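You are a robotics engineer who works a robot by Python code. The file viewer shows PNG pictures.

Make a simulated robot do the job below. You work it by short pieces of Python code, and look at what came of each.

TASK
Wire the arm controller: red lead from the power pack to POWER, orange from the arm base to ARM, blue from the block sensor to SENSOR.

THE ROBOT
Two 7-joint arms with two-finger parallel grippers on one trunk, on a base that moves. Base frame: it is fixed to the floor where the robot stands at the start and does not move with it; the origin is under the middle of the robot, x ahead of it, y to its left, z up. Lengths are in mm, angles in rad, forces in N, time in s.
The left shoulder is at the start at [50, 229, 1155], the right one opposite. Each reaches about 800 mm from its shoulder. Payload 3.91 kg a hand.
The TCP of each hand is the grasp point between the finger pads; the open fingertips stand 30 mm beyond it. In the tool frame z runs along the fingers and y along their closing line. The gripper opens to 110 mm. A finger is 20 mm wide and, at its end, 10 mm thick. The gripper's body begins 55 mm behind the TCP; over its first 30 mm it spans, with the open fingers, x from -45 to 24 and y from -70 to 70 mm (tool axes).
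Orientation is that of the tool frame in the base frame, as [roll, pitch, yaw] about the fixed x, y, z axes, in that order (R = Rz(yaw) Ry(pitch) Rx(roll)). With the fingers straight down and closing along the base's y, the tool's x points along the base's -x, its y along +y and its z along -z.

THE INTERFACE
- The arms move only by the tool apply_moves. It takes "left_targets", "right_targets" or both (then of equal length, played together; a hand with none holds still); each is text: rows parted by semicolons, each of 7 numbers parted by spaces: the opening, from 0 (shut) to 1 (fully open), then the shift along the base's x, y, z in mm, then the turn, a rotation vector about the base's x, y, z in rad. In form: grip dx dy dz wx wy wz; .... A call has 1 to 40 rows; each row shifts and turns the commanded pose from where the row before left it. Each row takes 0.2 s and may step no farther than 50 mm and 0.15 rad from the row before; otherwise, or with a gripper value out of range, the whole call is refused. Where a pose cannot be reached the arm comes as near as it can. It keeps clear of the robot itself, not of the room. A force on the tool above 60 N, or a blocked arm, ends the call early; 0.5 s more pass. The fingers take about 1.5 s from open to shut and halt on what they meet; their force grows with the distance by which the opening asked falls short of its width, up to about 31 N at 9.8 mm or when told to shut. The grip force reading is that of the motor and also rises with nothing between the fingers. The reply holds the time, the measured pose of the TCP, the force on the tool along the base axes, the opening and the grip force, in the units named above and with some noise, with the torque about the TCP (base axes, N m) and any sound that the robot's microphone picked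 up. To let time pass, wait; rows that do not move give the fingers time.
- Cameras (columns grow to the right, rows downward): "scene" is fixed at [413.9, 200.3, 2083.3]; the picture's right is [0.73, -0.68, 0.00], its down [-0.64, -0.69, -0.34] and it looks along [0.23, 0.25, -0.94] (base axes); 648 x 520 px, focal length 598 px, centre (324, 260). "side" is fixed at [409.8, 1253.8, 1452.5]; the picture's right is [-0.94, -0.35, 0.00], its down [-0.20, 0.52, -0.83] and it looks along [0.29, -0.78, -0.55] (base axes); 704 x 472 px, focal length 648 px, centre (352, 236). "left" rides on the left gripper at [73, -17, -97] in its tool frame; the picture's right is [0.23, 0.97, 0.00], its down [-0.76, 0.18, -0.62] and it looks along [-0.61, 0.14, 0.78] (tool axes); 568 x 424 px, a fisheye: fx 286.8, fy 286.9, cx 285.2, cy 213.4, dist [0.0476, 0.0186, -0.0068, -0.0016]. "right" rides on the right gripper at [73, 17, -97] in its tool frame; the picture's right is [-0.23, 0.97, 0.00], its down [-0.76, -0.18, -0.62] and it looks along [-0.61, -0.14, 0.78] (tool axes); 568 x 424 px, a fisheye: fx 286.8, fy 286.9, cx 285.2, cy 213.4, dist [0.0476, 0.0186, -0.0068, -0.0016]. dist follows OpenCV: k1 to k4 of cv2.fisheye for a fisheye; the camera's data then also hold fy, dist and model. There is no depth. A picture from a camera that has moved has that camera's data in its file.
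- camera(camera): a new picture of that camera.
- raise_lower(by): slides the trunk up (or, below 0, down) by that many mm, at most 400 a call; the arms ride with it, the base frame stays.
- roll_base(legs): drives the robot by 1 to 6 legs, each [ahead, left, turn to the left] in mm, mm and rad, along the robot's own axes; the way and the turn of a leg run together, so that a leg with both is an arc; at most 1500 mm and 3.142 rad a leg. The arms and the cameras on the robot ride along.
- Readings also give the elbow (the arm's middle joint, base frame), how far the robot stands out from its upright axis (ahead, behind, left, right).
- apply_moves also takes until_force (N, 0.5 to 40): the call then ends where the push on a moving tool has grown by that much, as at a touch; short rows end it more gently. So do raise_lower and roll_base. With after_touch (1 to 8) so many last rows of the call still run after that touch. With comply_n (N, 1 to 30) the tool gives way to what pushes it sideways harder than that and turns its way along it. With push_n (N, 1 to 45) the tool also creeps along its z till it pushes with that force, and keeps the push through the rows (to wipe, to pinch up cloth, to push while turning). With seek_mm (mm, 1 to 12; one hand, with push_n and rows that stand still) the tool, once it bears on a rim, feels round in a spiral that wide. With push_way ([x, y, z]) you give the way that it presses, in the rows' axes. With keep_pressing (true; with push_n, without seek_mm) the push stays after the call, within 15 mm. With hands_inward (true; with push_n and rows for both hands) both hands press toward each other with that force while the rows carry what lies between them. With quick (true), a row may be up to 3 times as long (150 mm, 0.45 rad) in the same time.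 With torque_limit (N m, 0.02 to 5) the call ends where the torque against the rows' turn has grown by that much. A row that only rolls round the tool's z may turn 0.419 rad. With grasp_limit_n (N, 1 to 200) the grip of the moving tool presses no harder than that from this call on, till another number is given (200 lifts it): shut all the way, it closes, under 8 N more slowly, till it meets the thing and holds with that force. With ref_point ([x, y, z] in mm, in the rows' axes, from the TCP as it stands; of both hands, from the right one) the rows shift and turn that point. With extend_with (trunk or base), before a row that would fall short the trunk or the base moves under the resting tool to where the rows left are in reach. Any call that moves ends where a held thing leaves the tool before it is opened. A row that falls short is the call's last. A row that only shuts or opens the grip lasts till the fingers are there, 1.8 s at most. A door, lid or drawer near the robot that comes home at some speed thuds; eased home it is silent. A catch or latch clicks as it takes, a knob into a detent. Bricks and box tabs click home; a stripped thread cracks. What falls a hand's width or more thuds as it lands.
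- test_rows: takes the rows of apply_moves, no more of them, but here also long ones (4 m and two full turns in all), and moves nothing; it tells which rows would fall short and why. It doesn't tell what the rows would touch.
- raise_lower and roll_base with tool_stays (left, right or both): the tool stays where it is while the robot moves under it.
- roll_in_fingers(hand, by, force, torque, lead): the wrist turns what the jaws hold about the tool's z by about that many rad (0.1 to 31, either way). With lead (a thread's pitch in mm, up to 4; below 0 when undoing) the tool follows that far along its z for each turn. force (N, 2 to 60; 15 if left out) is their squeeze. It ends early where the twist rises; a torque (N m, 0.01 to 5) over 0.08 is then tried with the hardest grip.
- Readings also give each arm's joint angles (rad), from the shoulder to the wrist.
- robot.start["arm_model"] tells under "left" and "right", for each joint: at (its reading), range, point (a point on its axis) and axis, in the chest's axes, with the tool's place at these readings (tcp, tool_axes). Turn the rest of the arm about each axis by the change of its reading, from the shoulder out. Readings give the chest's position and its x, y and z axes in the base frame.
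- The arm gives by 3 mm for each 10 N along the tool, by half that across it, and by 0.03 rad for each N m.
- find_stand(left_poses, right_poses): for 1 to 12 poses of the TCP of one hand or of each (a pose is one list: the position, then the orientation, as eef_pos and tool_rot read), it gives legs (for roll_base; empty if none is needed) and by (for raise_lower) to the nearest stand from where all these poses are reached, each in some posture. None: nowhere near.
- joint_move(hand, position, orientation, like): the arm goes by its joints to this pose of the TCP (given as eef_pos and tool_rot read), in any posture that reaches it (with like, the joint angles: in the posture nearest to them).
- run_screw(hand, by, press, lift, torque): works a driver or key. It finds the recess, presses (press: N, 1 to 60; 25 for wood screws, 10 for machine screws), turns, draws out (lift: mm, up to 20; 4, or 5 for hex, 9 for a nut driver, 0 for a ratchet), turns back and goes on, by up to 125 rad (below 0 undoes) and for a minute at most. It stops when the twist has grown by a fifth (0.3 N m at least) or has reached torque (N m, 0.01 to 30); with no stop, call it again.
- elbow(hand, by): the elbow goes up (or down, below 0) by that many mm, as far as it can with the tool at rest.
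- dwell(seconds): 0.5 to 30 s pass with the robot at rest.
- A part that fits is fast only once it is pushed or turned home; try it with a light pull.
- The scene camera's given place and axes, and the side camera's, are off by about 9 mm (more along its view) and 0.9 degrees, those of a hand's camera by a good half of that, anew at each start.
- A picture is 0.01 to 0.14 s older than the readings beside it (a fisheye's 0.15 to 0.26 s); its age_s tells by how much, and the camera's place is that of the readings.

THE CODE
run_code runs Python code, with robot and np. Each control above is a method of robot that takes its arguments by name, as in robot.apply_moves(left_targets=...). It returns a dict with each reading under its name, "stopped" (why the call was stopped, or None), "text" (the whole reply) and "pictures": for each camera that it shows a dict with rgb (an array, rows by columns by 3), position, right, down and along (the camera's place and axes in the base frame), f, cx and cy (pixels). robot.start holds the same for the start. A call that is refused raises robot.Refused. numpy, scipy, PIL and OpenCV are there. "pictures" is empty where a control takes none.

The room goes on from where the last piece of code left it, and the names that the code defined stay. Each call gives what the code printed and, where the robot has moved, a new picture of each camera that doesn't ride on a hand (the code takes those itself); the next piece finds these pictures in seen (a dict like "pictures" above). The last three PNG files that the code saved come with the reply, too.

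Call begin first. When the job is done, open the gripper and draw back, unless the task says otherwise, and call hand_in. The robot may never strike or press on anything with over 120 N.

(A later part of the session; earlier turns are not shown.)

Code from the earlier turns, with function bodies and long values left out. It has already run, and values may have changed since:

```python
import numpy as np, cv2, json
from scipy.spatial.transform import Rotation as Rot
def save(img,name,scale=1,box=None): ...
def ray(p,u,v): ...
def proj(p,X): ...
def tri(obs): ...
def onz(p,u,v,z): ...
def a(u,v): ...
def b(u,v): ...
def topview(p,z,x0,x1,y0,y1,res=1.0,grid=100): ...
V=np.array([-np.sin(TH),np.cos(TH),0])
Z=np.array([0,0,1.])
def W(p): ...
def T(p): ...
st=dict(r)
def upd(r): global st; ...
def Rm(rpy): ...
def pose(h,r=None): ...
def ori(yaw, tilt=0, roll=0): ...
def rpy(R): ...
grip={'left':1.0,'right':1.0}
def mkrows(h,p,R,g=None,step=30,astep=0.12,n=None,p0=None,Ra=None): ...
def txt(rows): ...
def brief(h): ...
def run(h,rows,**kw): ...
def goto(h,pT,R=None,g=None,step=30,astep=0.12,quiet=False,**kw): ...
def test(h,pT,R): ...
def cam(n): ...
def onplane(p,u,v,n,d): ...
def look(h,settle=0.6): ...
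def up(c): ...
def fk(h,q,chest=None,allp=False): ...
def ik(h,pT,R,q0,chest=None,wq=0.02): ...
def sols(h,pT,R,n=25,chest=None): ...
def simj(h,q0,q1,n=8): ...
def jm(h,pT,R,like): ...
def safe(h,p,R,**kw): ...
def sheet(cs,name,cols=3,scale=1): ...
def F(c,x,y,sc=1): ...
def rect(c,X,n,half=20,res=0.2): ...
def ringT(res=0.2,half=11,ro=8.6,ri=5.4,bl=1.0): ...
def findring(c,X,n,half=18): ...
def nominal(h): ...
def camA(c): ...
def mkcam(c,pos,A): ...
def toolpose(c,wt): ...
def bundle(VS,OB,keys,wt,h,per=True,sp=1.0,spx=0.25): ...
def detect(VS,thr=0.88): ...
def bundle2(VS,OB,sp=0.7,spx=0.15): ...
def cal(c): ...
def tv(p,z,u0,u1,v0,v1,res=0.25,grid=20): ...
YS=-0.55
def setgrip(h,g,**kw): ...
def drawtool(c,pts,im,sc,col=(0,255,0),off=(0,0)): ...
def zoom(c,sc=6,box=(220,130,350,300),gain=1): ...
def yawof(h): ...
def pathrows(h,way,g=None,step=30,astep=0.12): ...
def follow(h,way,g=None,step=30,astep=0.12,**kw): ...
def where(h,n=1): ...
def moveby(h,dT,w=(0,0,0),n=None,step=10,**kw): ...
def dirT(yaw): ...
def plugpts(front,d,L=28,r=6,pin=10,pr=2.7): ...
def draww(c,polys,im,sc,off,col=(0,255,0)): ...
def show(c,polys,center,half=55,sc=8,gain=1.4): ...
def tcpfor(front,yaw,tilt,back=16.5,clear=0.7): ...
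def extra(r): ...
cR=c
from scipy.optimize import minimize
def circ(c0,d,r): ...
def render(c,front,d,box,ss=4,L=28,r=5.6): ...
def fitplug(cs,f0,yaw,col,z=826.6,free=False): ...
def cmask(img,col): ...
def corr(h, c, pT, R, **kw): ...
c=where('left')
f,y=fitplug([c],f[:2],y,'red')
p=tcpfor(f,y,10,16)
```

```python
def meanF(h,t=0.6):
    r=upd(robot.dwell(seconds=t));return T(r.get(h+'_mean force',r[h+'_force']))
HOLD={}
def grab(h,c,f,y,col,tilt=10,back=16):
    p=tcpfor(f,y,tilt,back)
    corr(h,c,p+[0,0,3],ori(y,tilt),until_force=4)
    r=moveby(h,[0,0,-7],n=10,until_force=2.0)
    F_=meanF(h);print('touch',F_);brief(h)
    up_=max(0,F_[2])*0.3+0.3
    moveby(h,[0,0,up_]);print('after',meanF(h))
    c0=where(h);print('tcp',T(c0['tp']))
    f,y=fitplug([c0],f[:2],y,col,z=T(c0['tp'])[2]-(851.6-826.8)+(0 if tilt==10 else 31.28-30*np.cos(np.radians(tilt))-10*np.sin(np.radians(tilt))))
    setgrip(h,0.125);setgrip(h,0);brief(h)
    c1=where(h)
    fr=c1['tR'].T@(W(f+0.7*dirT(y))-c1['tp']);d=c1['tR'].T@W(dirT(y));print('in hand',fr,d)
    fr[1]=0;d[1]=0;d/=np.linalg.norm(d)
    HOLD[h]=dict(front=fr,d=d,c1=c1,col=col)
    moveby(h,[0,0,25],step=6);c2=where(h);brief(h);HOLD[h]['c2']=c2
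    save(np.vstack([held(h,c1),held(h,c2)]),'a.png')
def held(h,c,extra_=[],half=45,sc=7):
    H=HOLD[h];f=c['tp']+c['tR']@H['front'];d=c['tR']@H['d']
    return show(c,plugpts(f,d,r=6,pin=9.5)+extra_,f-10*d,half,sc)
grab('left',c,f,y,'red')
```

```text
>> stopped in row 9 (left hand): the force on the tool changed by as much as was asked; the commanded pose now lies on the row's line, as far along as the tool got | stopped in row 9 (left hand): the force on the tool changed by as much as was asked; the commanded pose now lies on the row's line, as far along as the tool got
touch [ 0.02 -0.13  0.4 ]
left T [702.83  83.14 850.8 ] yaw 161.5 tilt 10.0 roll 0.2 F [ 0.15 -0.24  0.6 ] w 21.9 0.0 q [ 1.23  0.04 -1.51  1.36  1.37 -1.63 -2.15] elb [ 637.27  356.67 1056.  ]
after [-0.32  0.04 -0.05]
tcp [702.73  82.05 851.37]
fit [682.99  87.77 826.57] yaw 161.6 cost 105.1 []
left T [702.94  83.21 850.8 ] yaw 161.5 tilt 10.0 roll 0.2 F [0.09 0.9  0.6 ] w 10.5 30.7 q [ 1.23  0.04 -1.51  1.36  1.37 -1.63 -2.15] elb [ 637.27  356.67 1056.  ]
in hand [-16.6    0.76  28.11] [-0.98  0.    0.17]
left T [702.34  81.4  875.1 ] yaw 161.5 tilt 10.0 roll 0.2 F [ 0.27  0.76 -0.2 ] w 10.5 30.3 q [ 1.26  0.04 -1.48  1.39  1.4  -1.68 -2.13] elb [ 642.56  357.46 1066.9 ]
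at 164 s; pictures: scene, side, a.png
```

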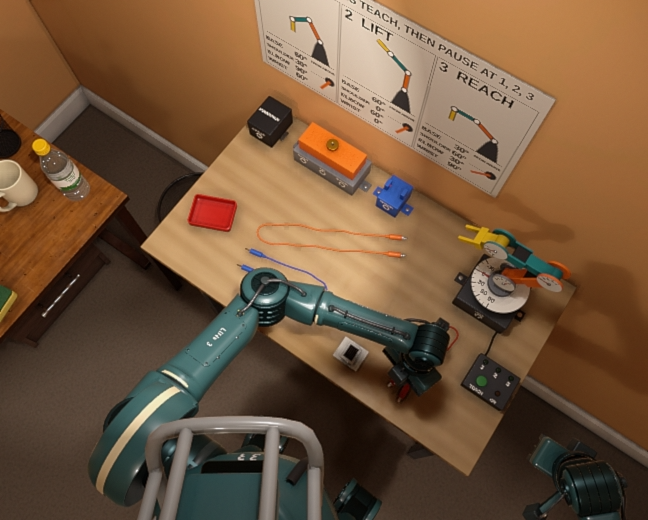

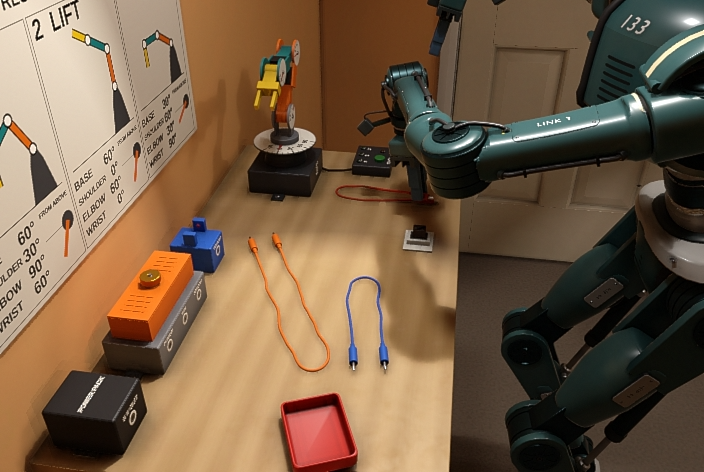

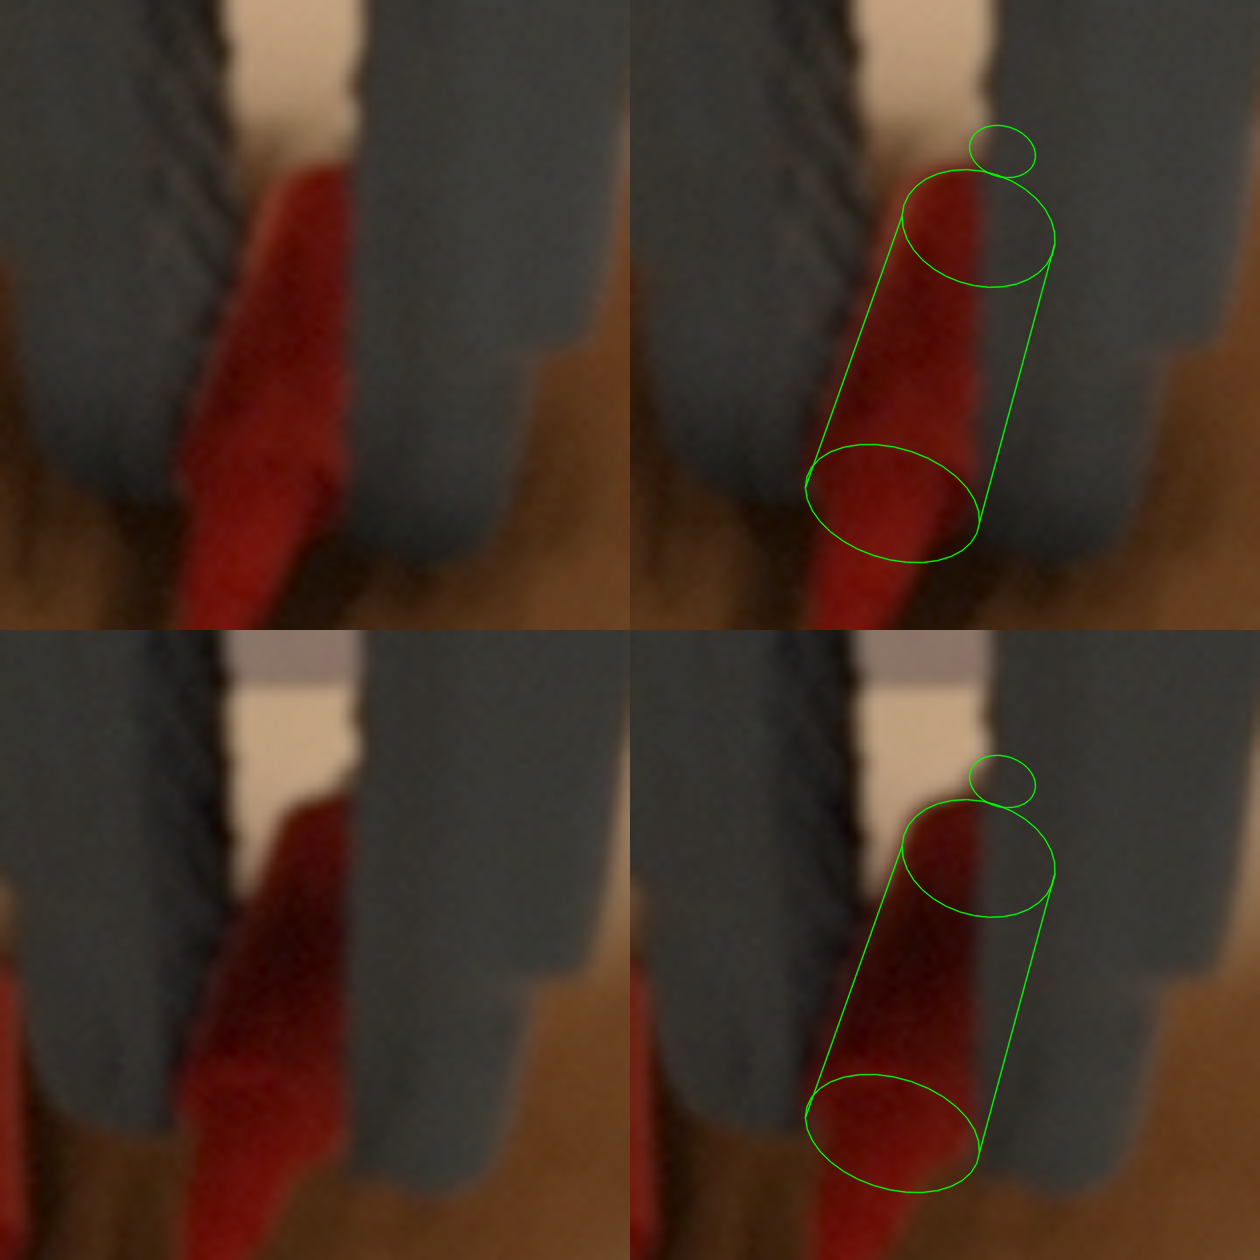

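```python
follow('left',[([705,85,950],ori(165,5)),([720,90,1080],ori(170,-5))],step=15)
cr=where('right');save(up(cr),'a.png',2)
```

```text
left T [ 720.68   91.32 1081.2 ] yaw 170.2 tilt -4.5 roll -0.2 F [ 0.66 -0.25 -0.7 ] w 10.6 31.2 q [ 1.7   0.12 -1.38  1.55  1.62 -1.76 -1.87] elb [ 653.73  378.16 1206.8 ]
at 173 s; pictures: scene, side, a.png
```

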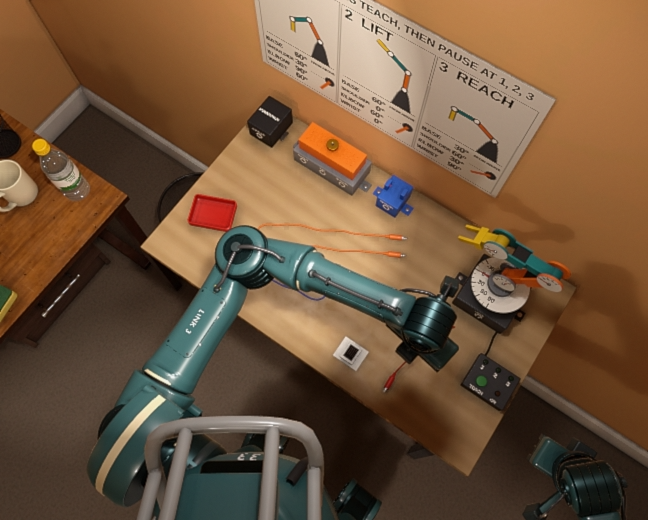

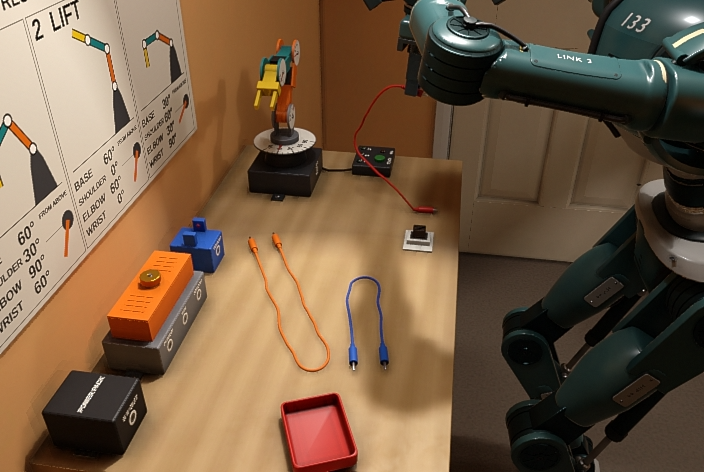

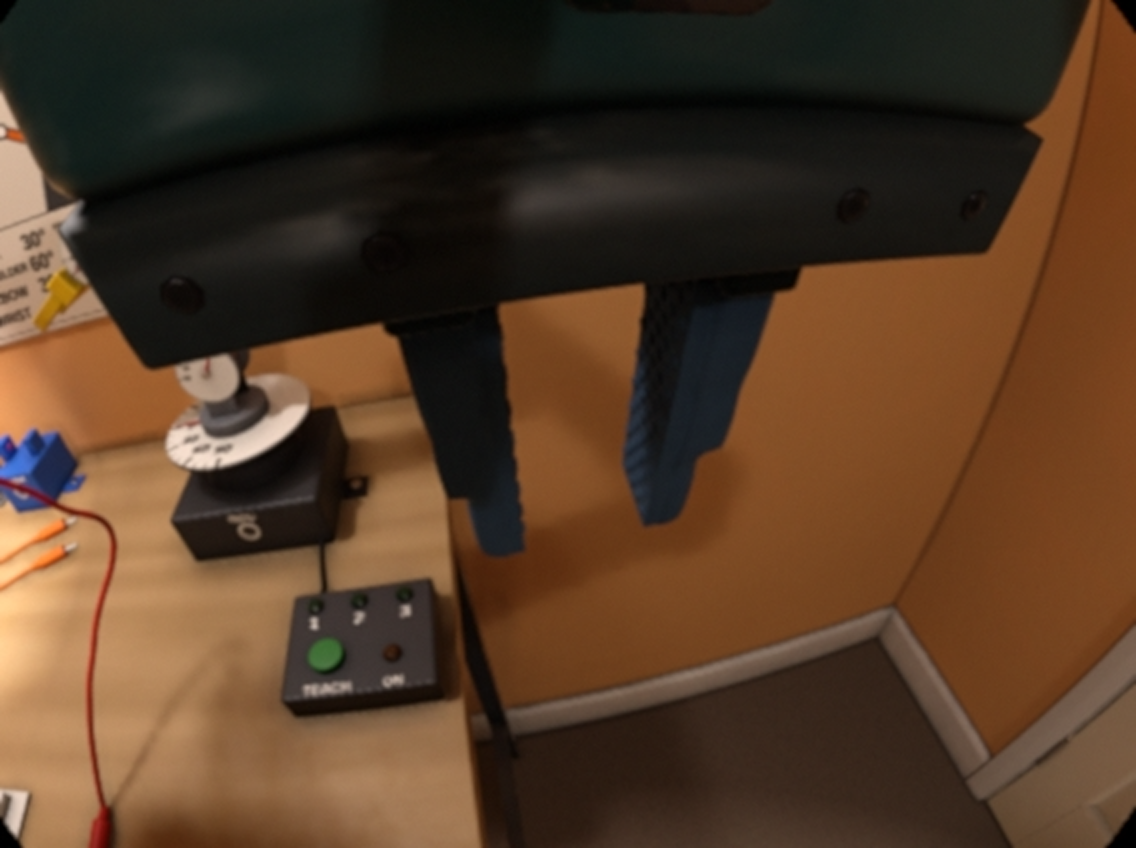

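```python
r=upd(robot.raise_lower(by=110));extra(r);brief('left');print(st['trunk travel left (down, up)'])
follow('left',[([720,110,1280],ori(180,-8))],step=10)
robot.dwell(seconds=1.5)
```

```text
left T [ 719.31   90.19 1190.5 ] yaw 170.2 tilt -4.9 roll 0.1 F [ 0.72  0.97 -0.5 ] w 10.6 31.0 q [ 1.71  0.12 -1.38  1.57  1.62 -1.75 -1.86] elb [ 653.62  380.95 1318.6 ]
[-489.0, 14.0]
left T [ 719.45  111.04 1280.1 ] yaw 180.0 tilt -7.7 roll -0.3 F [-0.48 -0.31 -0.5 ] w 10.6 31.2 q [ 1.96  0.16 -1.41  1.5   1.81 -1.79 -1.76] elb [ 631.51  390.78 1390.7 ]
at 183 s; pictures: scene, side
```

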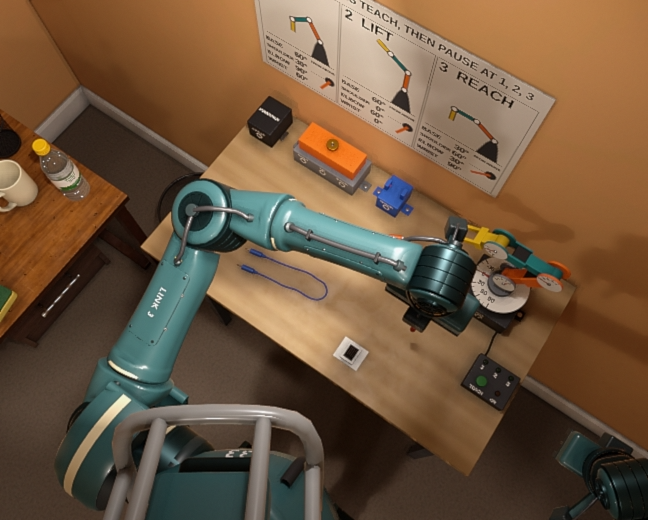

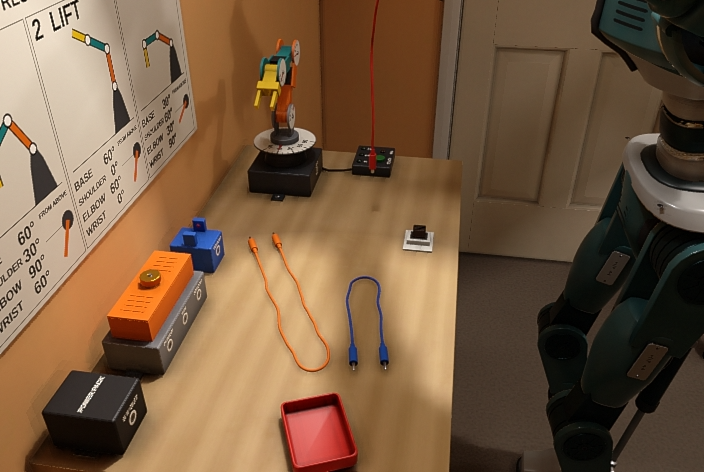

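```python
print(T(onplane(seen['side'],372,172,V,110)))
follow('left',[([740,170,1290],ori(-120,0)),([760,240,1290],ori(-60,5)),([770,300,1290],ori(0,10))],step=8,astep=0.06)
robot.dwell(seconds=2)
```

```text
[783.61 110.   904.35]
left T [ 769.64  299.06 1291.6 ] yaw 0.0 tilt 9.9 roll 0.0 F [ 0.28  0.35 -0.9 ] w 10.6 31.1 q [ 2.27  0.63 -1.85  1.63  1.99 -1.59  0.94] elb [ 552.68  530.16 1433.4 ]
at 197 s; pictures: scene, side
```

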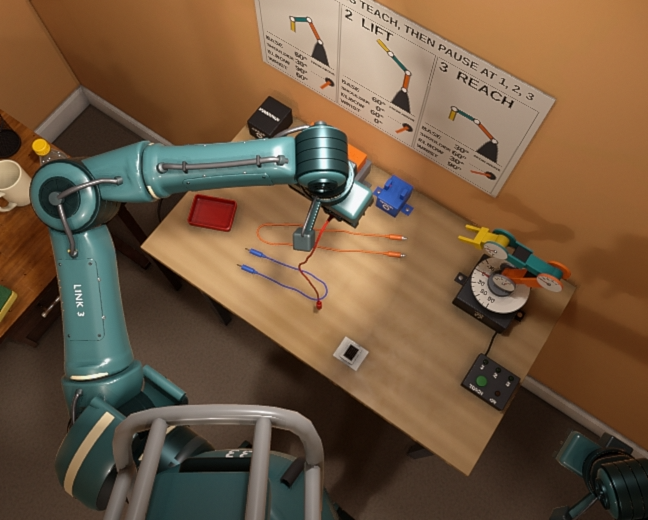

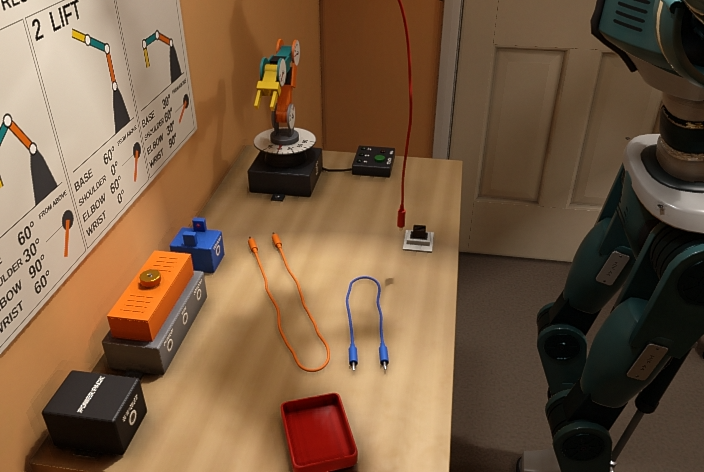

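```python
r=upd(robot.roll_base(legs=[[0,250,0]]));extra(r)
r=upd(robot.roll_base(legs=[[100,0,0]]));extra(r);print(T(st['chest position']),st['robot x, y, heading'])
upd(robot.dwell(seconds=3));brief('left');brief('right')
```

```text
[ 394.97  383.69 1268.4 ] [303.7, 456.9, 0.216]
left T [ 869.07  549.12 1290.7 ] yaw -0.0 tilt 9.9 roll -0.0 F [ 0.17 -0.14 -0.4 ] w 10.6 30.7 q [ 2.27  0.63 -1.85  1.62  1.99 -1.59  0.94] elb [ 647.63  779.36 1432.6 ]
right T [ 788.81   52.21 1170.9 ] yaw 0.3 tilt 15.0 roll -0.3 F [-0.27  0.16  0.2 ] w 27.7 0.0 q [ 1.49  1.37 -1.17  2.16  1.55 -1.67  0.78] elb [ 526.64 -145.28 1269.9 ]
at 206 s; pictures: scene, side
```

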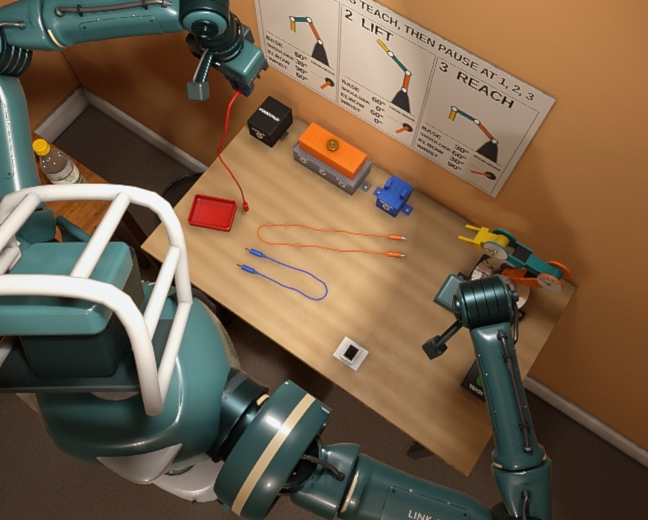

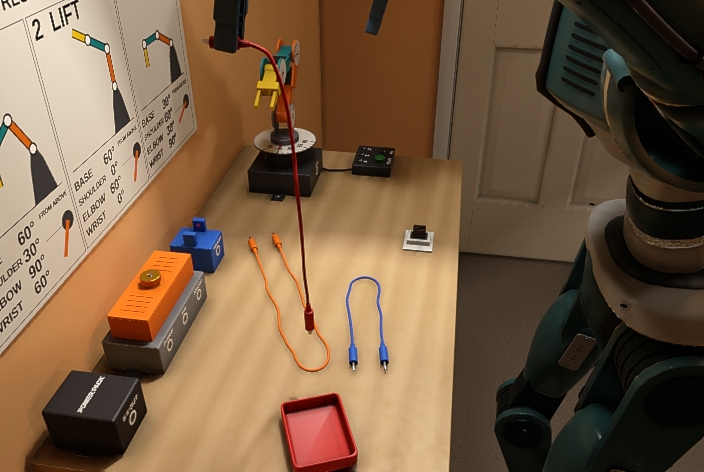

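```python
X,e=tri([(seen['scene'],246,211),(seen['side'],310,335)]);print(T(X),e)
follow('left',[([980,585,1290],ori(0,10))],step=6)
r=upd(robot.raise_lower(by=-60));extra(r)
upd(robot.dwell(seconds=3));brief('left')
```

```text
[800.2  554.01 907.49] [6.39, 6.39]
left T [ 979.47  582.78 1289.9 ] yaw -0.0 tilt 9.7 roll -0.0 F [ 0.41  0.01 -0.3 ] w 10.6 30.4 q [ 2.12  0.45 -1.87  1.07  1.93 -1.62  0.58] elb [ 694.04  730.76 1413.1 ]
left T [ 979.41  583.41 1230.6 ] yaw -0.0 tilt 9.9 roll -0.0 F [ 0.03 -0.31 -0.4 ] w 10.6 31.3 q [ 2.12  0.45 -1.88  1.08  1.93 -1.61  0.58] elb [ 694.84  732.53 1355.5 ]
at 215 s; pictures: scene, side
```

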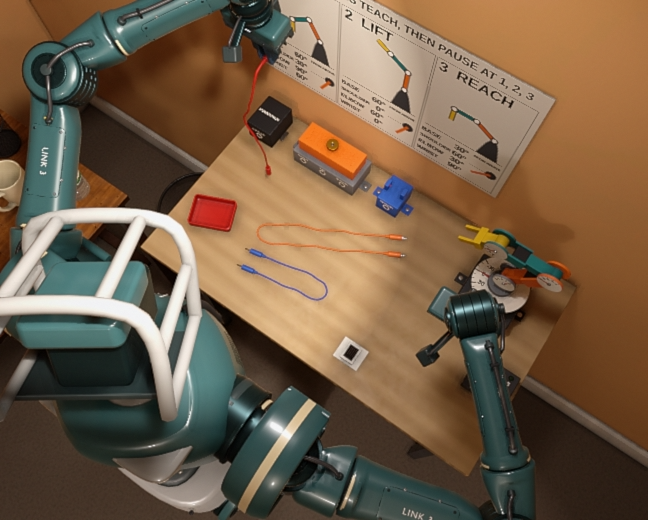

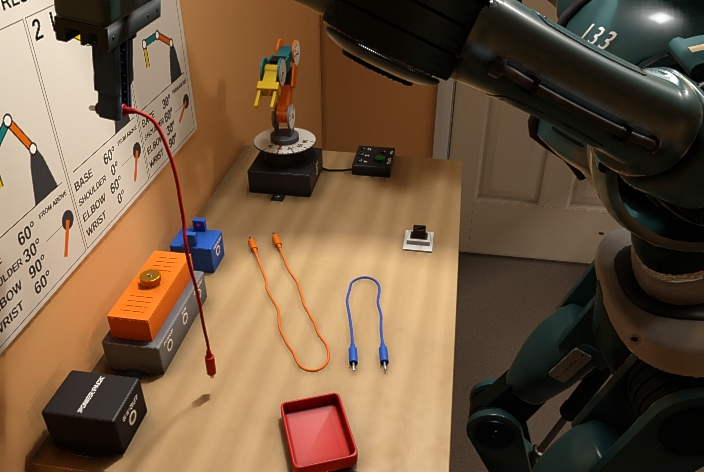

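```python
r=upd(robot.raise_lower(by=-25));extra(r)
follow('left',[([950,585,1185],ori(0,10)),([930,590,1130],ori(0,10)),([925,600,1080],ori(0,10))],step=6)
```

```text
left T [ 925.41  600.5  1078.6 ] yaw -0.1 tilt 10.0 roll -0.0 F [ 0.06  0.29 -0.4 ] w 10.6 30.9 q [ 2.04  0.7  -1.98  1.59  1.8  -1.36  0.81] elb [ 667.1   802.03 1286.  ]
at 222 s; pictures: scene, side
```

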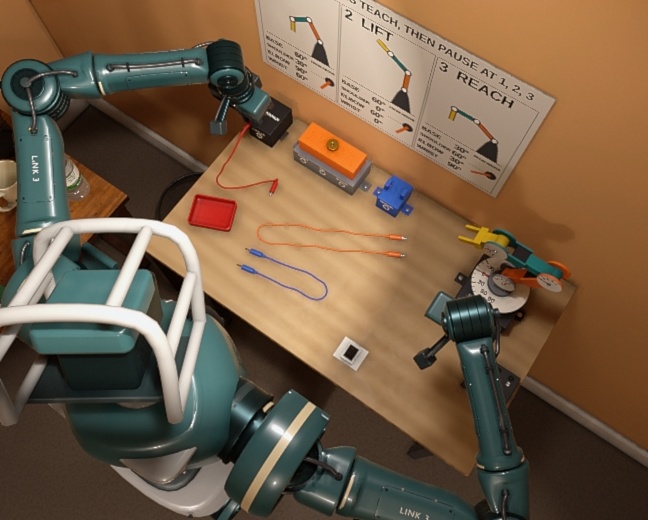

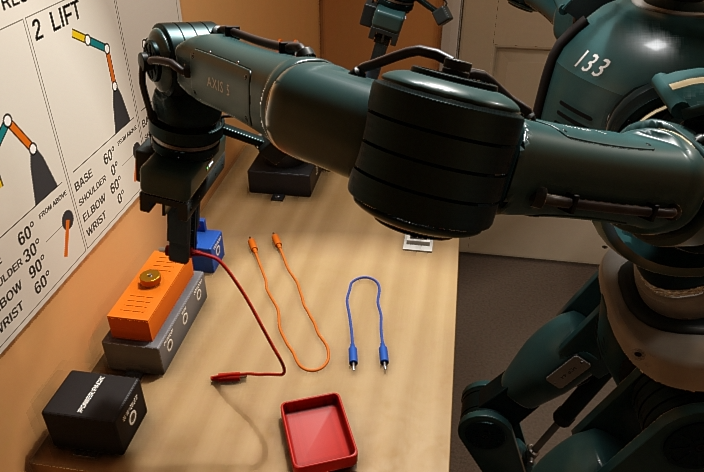

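```python
save(seen['scene'],'a.png',8,(190,110,320,230));save(seen['side'],'b.png',6,(160,240,330,420))
c=where('left');save(up(c),'c.png',2)
```

```text
at 227 s; pictures: scene, side, a.png, b.png, c.png
```

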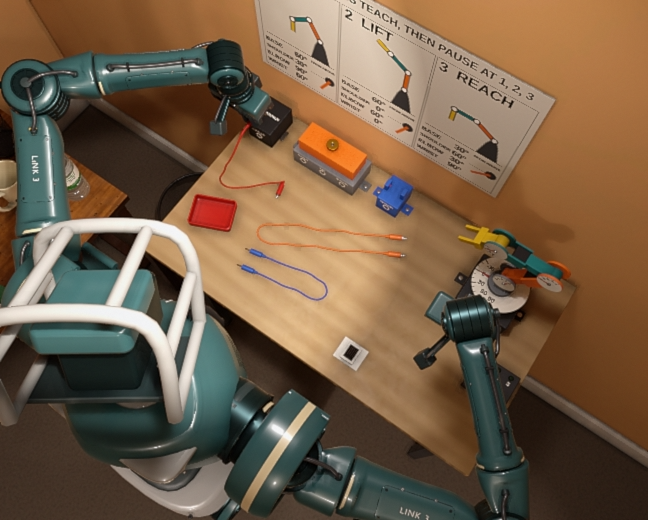

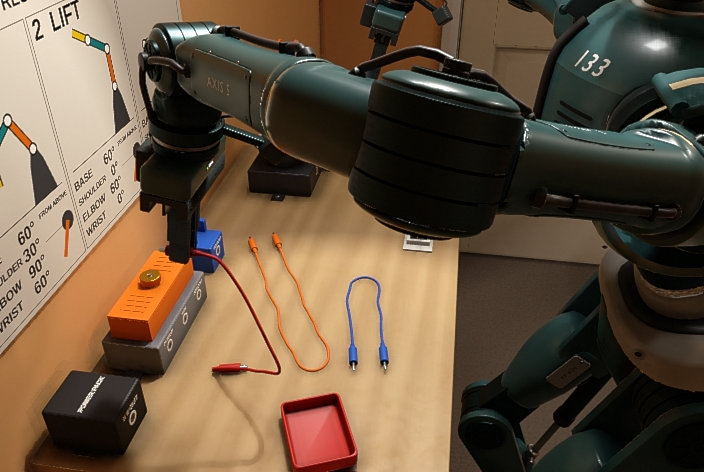

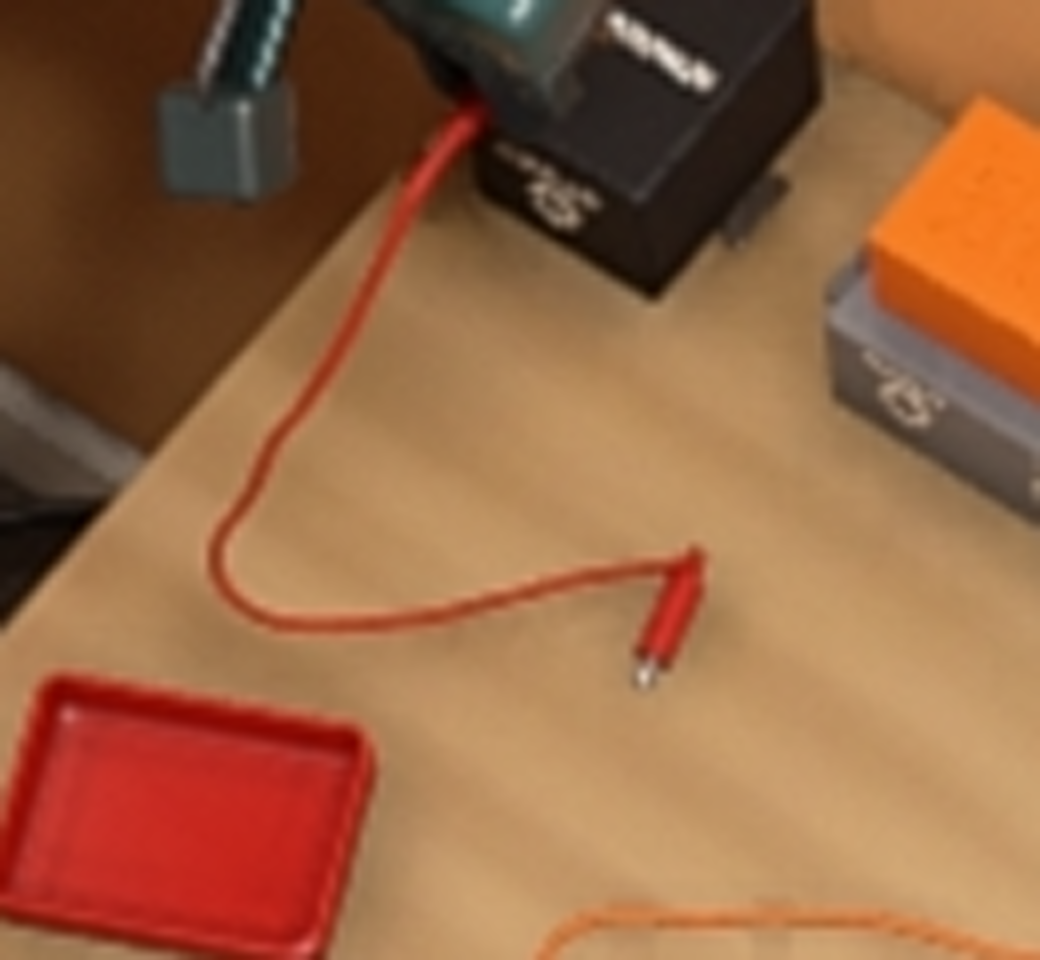

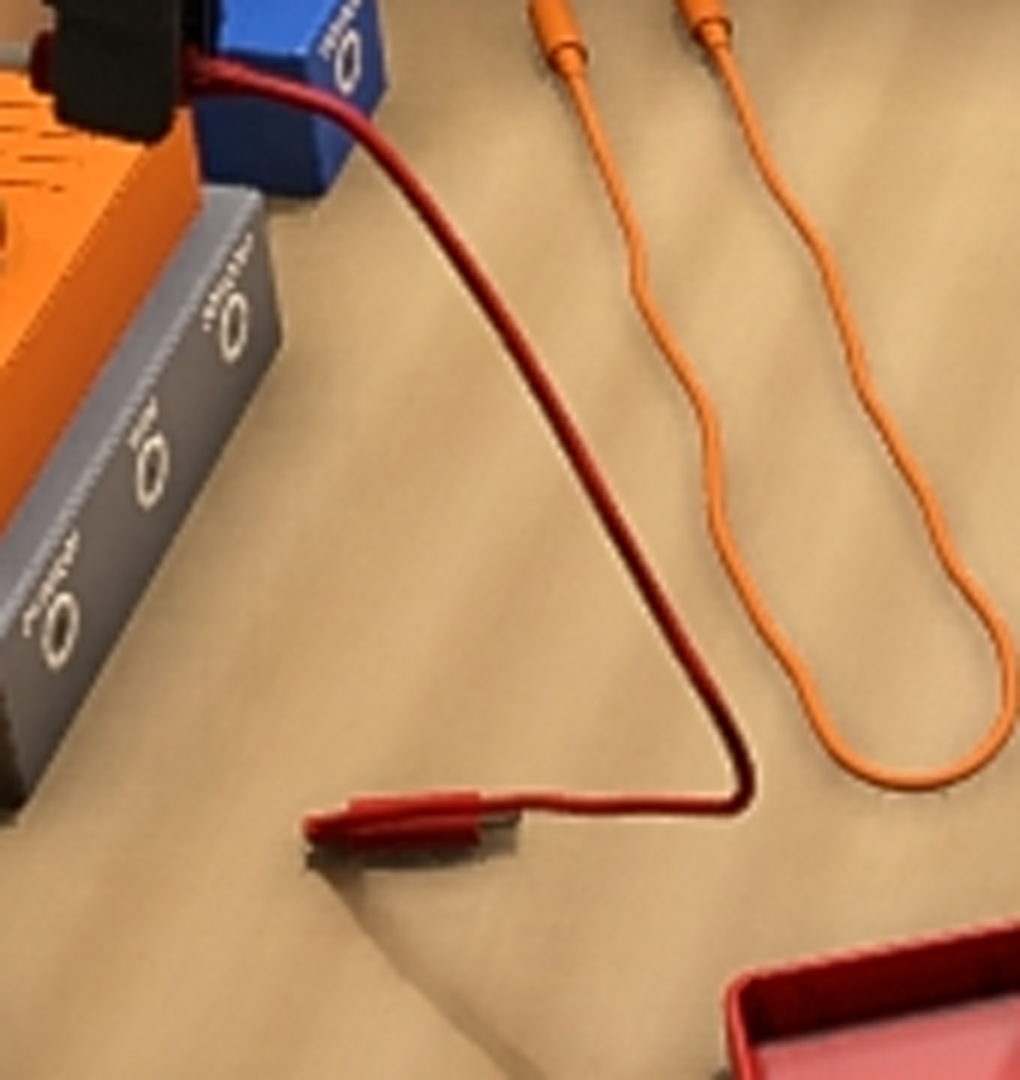

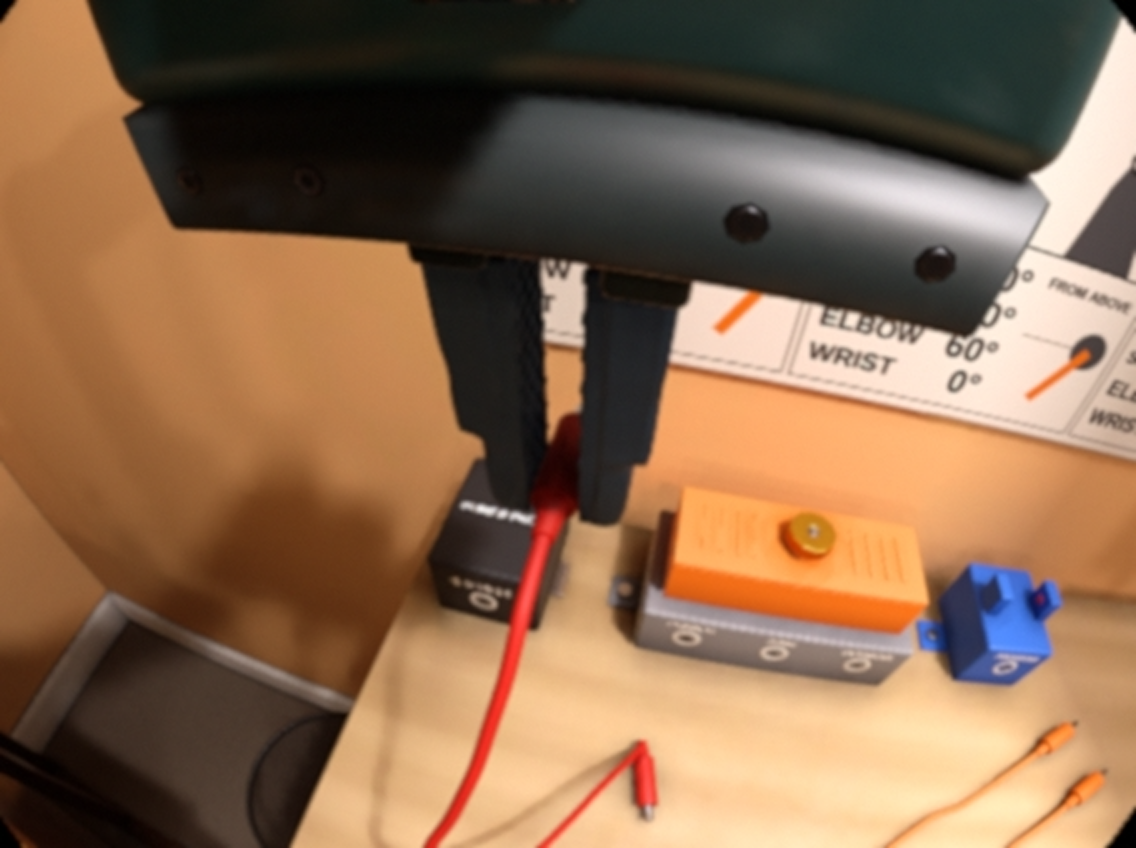

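```python
follow('left',[([950,590,1160],ori(0,10)),([990,585,1235],ori(0,10))],step=8)
upd(robot.dwell(seconds=4))
a_=cam('scene');b_=cam('side');save(b_,'a.png',4,(130,240,330,440))
```

```text
left T [ 989.47  583.57 1235.6 ] yaw 0.0 tilt 10.3 roll 0.3 F [ 0.23  0.56 -0.9 ] w 10.6 30.8 q [ 2.14  0.38 -1.87  0.92  1.94 -1.67  0.5 ] elb [ 696.15  709.93 1337.2 ]
at 238 s; pictures: scene, side, a.png
```

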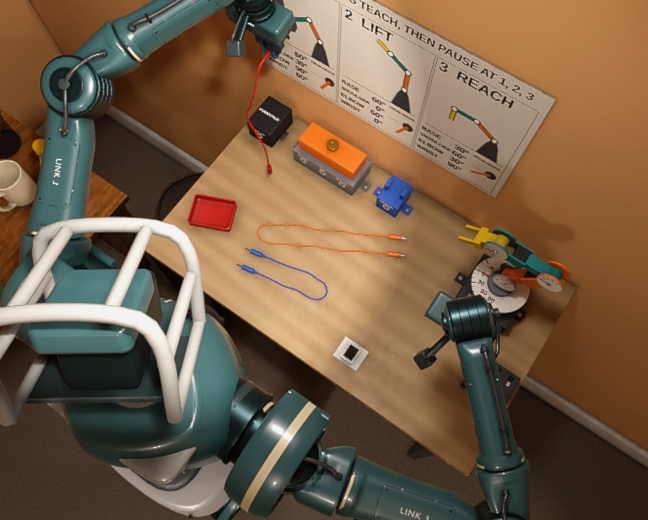

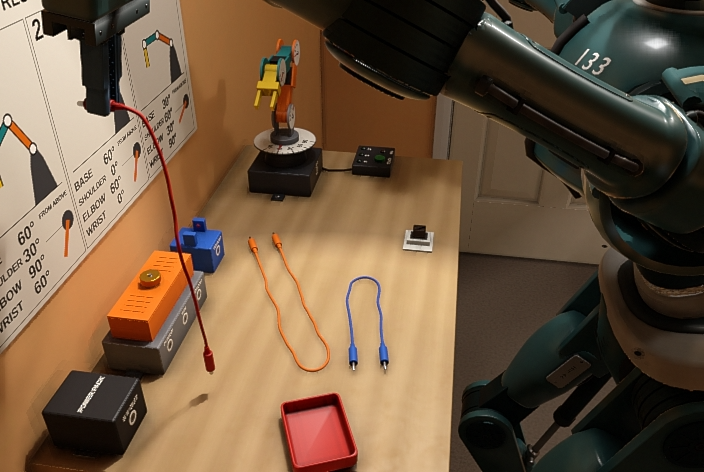

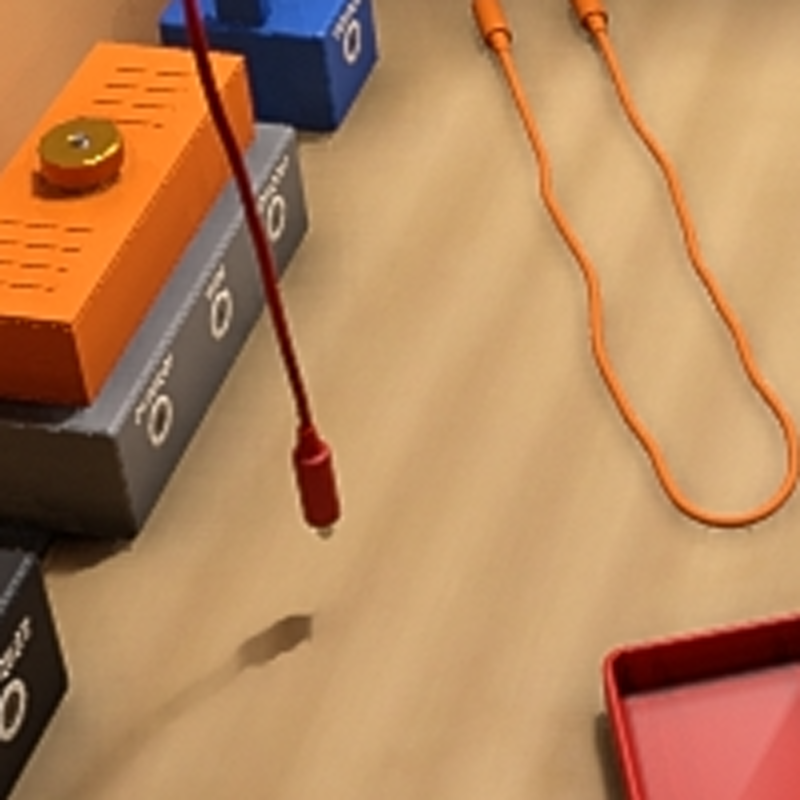

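```python
print(T(tri([(a_,270,176),(b_,211.5,374)])[0]))
follow('left',[([990,585,1203],ori(0,10)),([930,585,1192],ori(0,10)),([880,585,1170],ori(0,10))],step=6)
b_=cam('side');save(b_,'a.png',4,(130,240,330,440))
```

```text
[920.87 584.48 851.98]
left T [ 880.77  584.95 1170.4 ] yaw -0.2 tilt 10.2 roll -0.4 F [ 0.82  0.03 -0.6 ] w 10.6 31.4 q [ 2.22  0.73 -1.9   1.67  1.92 -1.53  0.88] elb [ 642.95  803.92 1326.6 ]
at 245 s; pictures: scene, side, a.png
```

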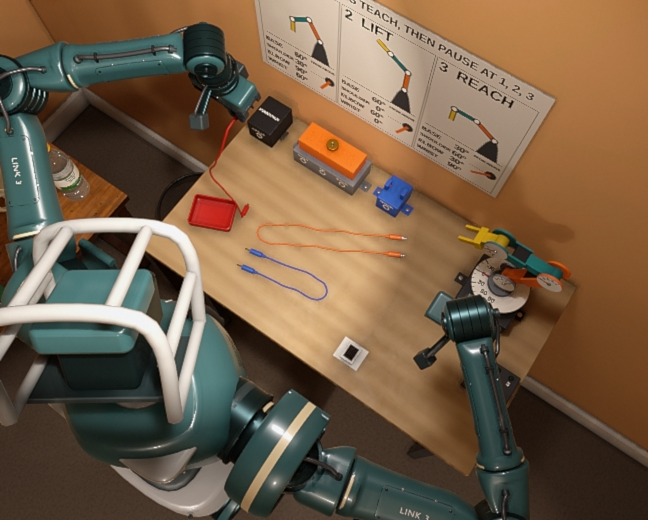

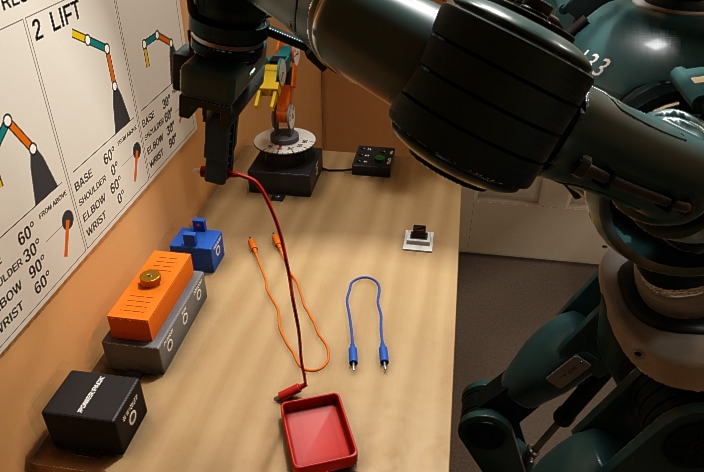

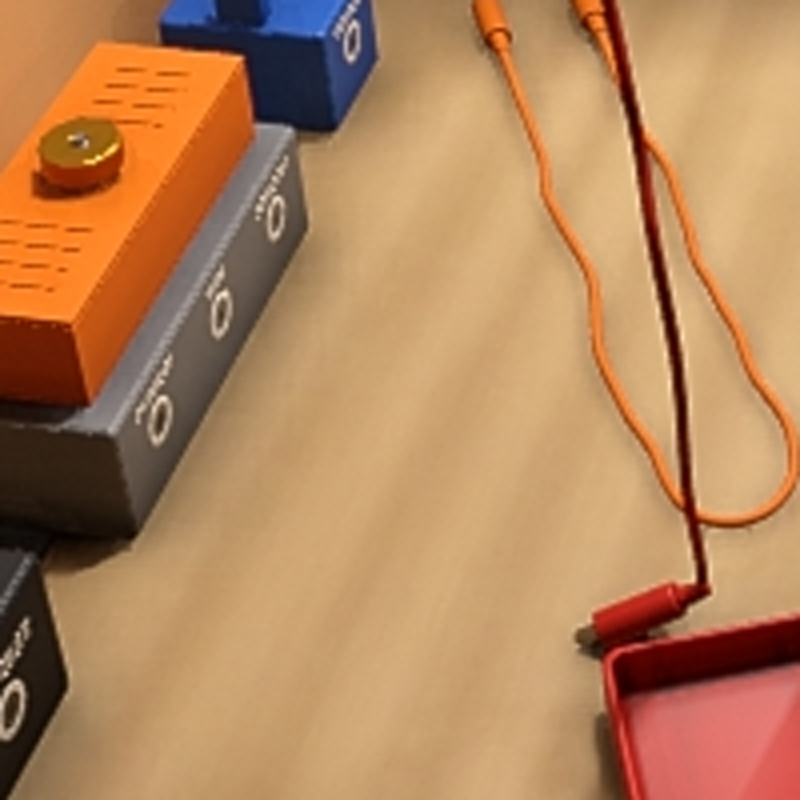

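```python
follow('left',[([885,580,1130],ori(0,10)),([895,580,1060],ori(0,10))],step=6)
b_=cam('side');save(b_,'a.png',4,(180,240,380,440));save(cam('scene'),'b.png',6,(170,110,330,260))
```

```text
left T [ 893.79  578.94 1058.7 ] yaw 0.1 tilt 9.8 roll 0.1 F [ 0.67  0.26 -1.2 ] w 10.6 31.0 q [ 2.03  0.73 -1.99  1.75  1.75 -1.32  0.95] elb [ 666.94  805.04 1287.  ]
at 251 s; pictures: scene, side, a.png, b.png
```

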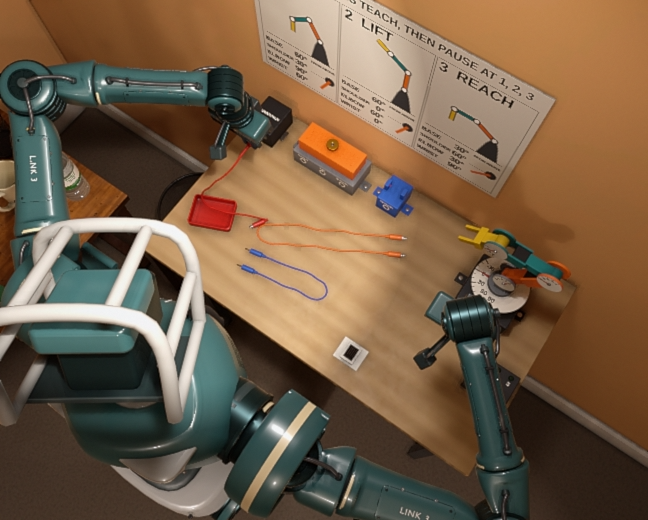

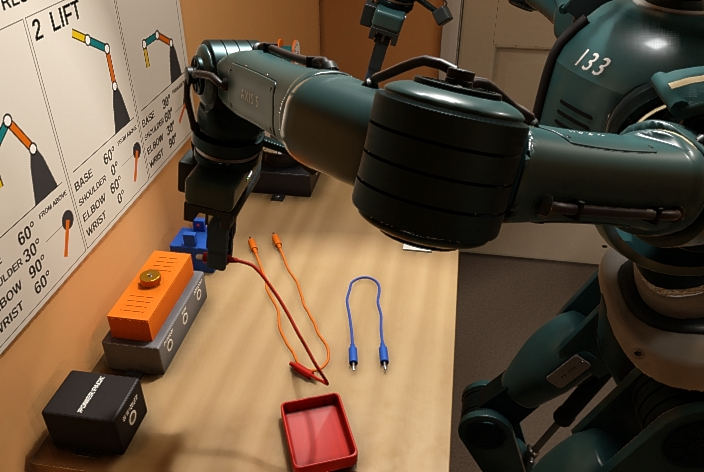

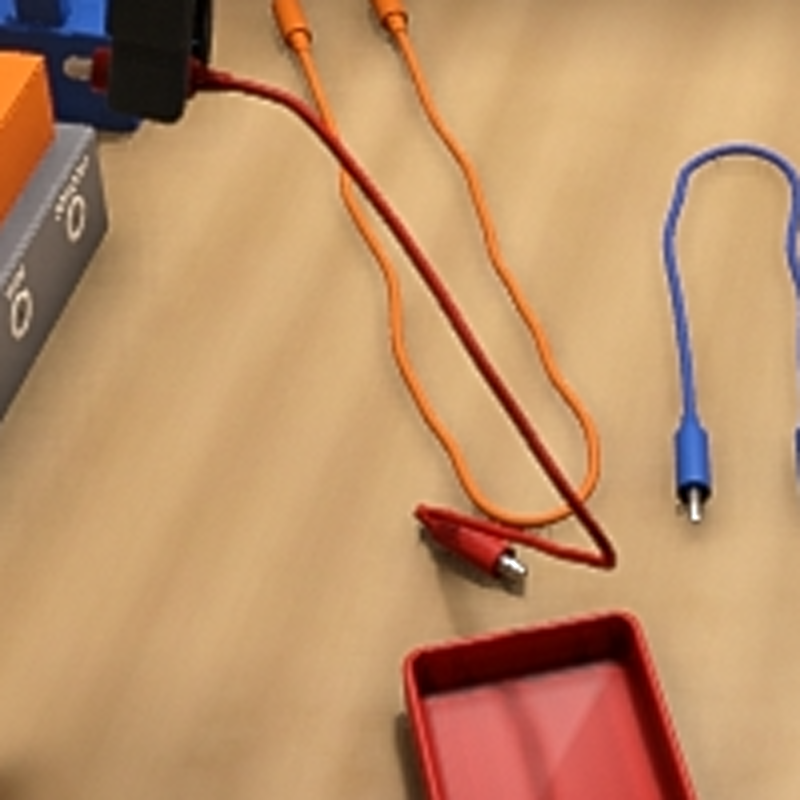

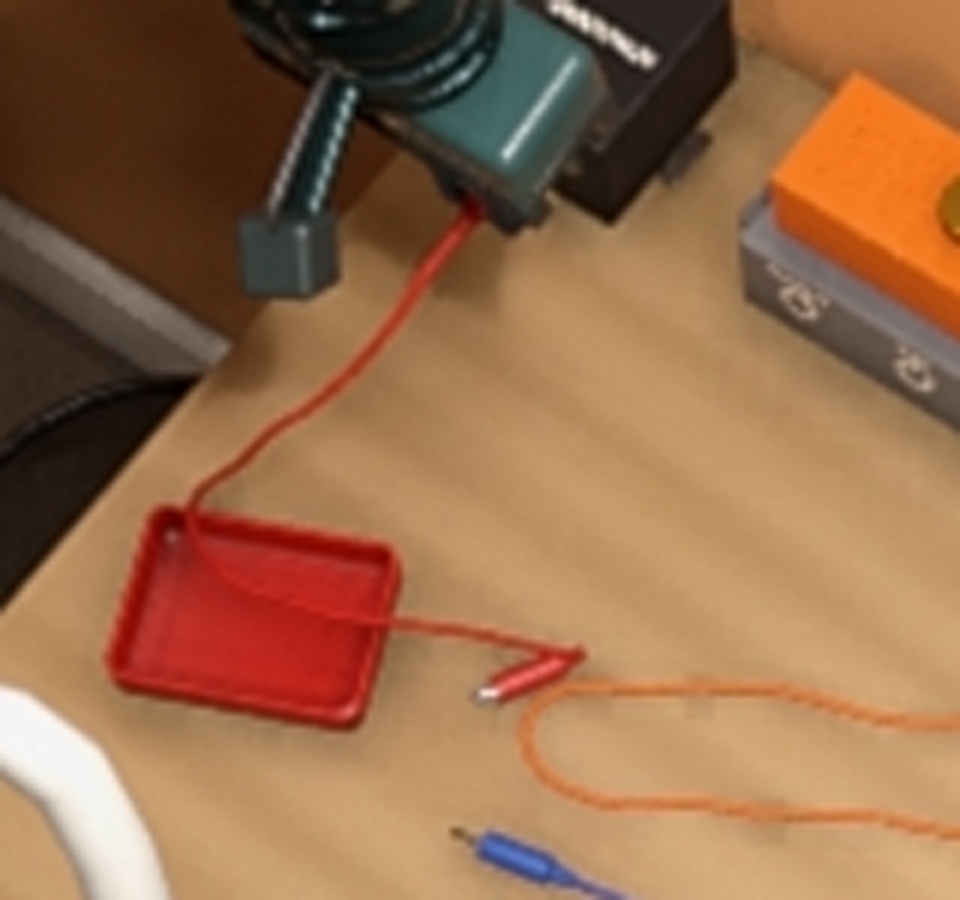

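```python
follow('left',[([935,590,1000],ori(YS,10)),([950,600,920],ori(YS,10)),([950,661,890],ori(YS,10))],step=8)
c=where('left');save(up(c),'a.png',2)
```

```text
left T [950.86 661.38 889.9 ] yaw -0.6 tilt 9.9 roll 0.0 F [-0.05 -0.71 -0.2 ] w 10.6 30.8 q [ 1.67  0.74 -2.09  1.43  1.6  -1.    0.68] elb [ 687.86  807.13 1200.  ]
at 258 s; pictures: scene, side, a.png
```

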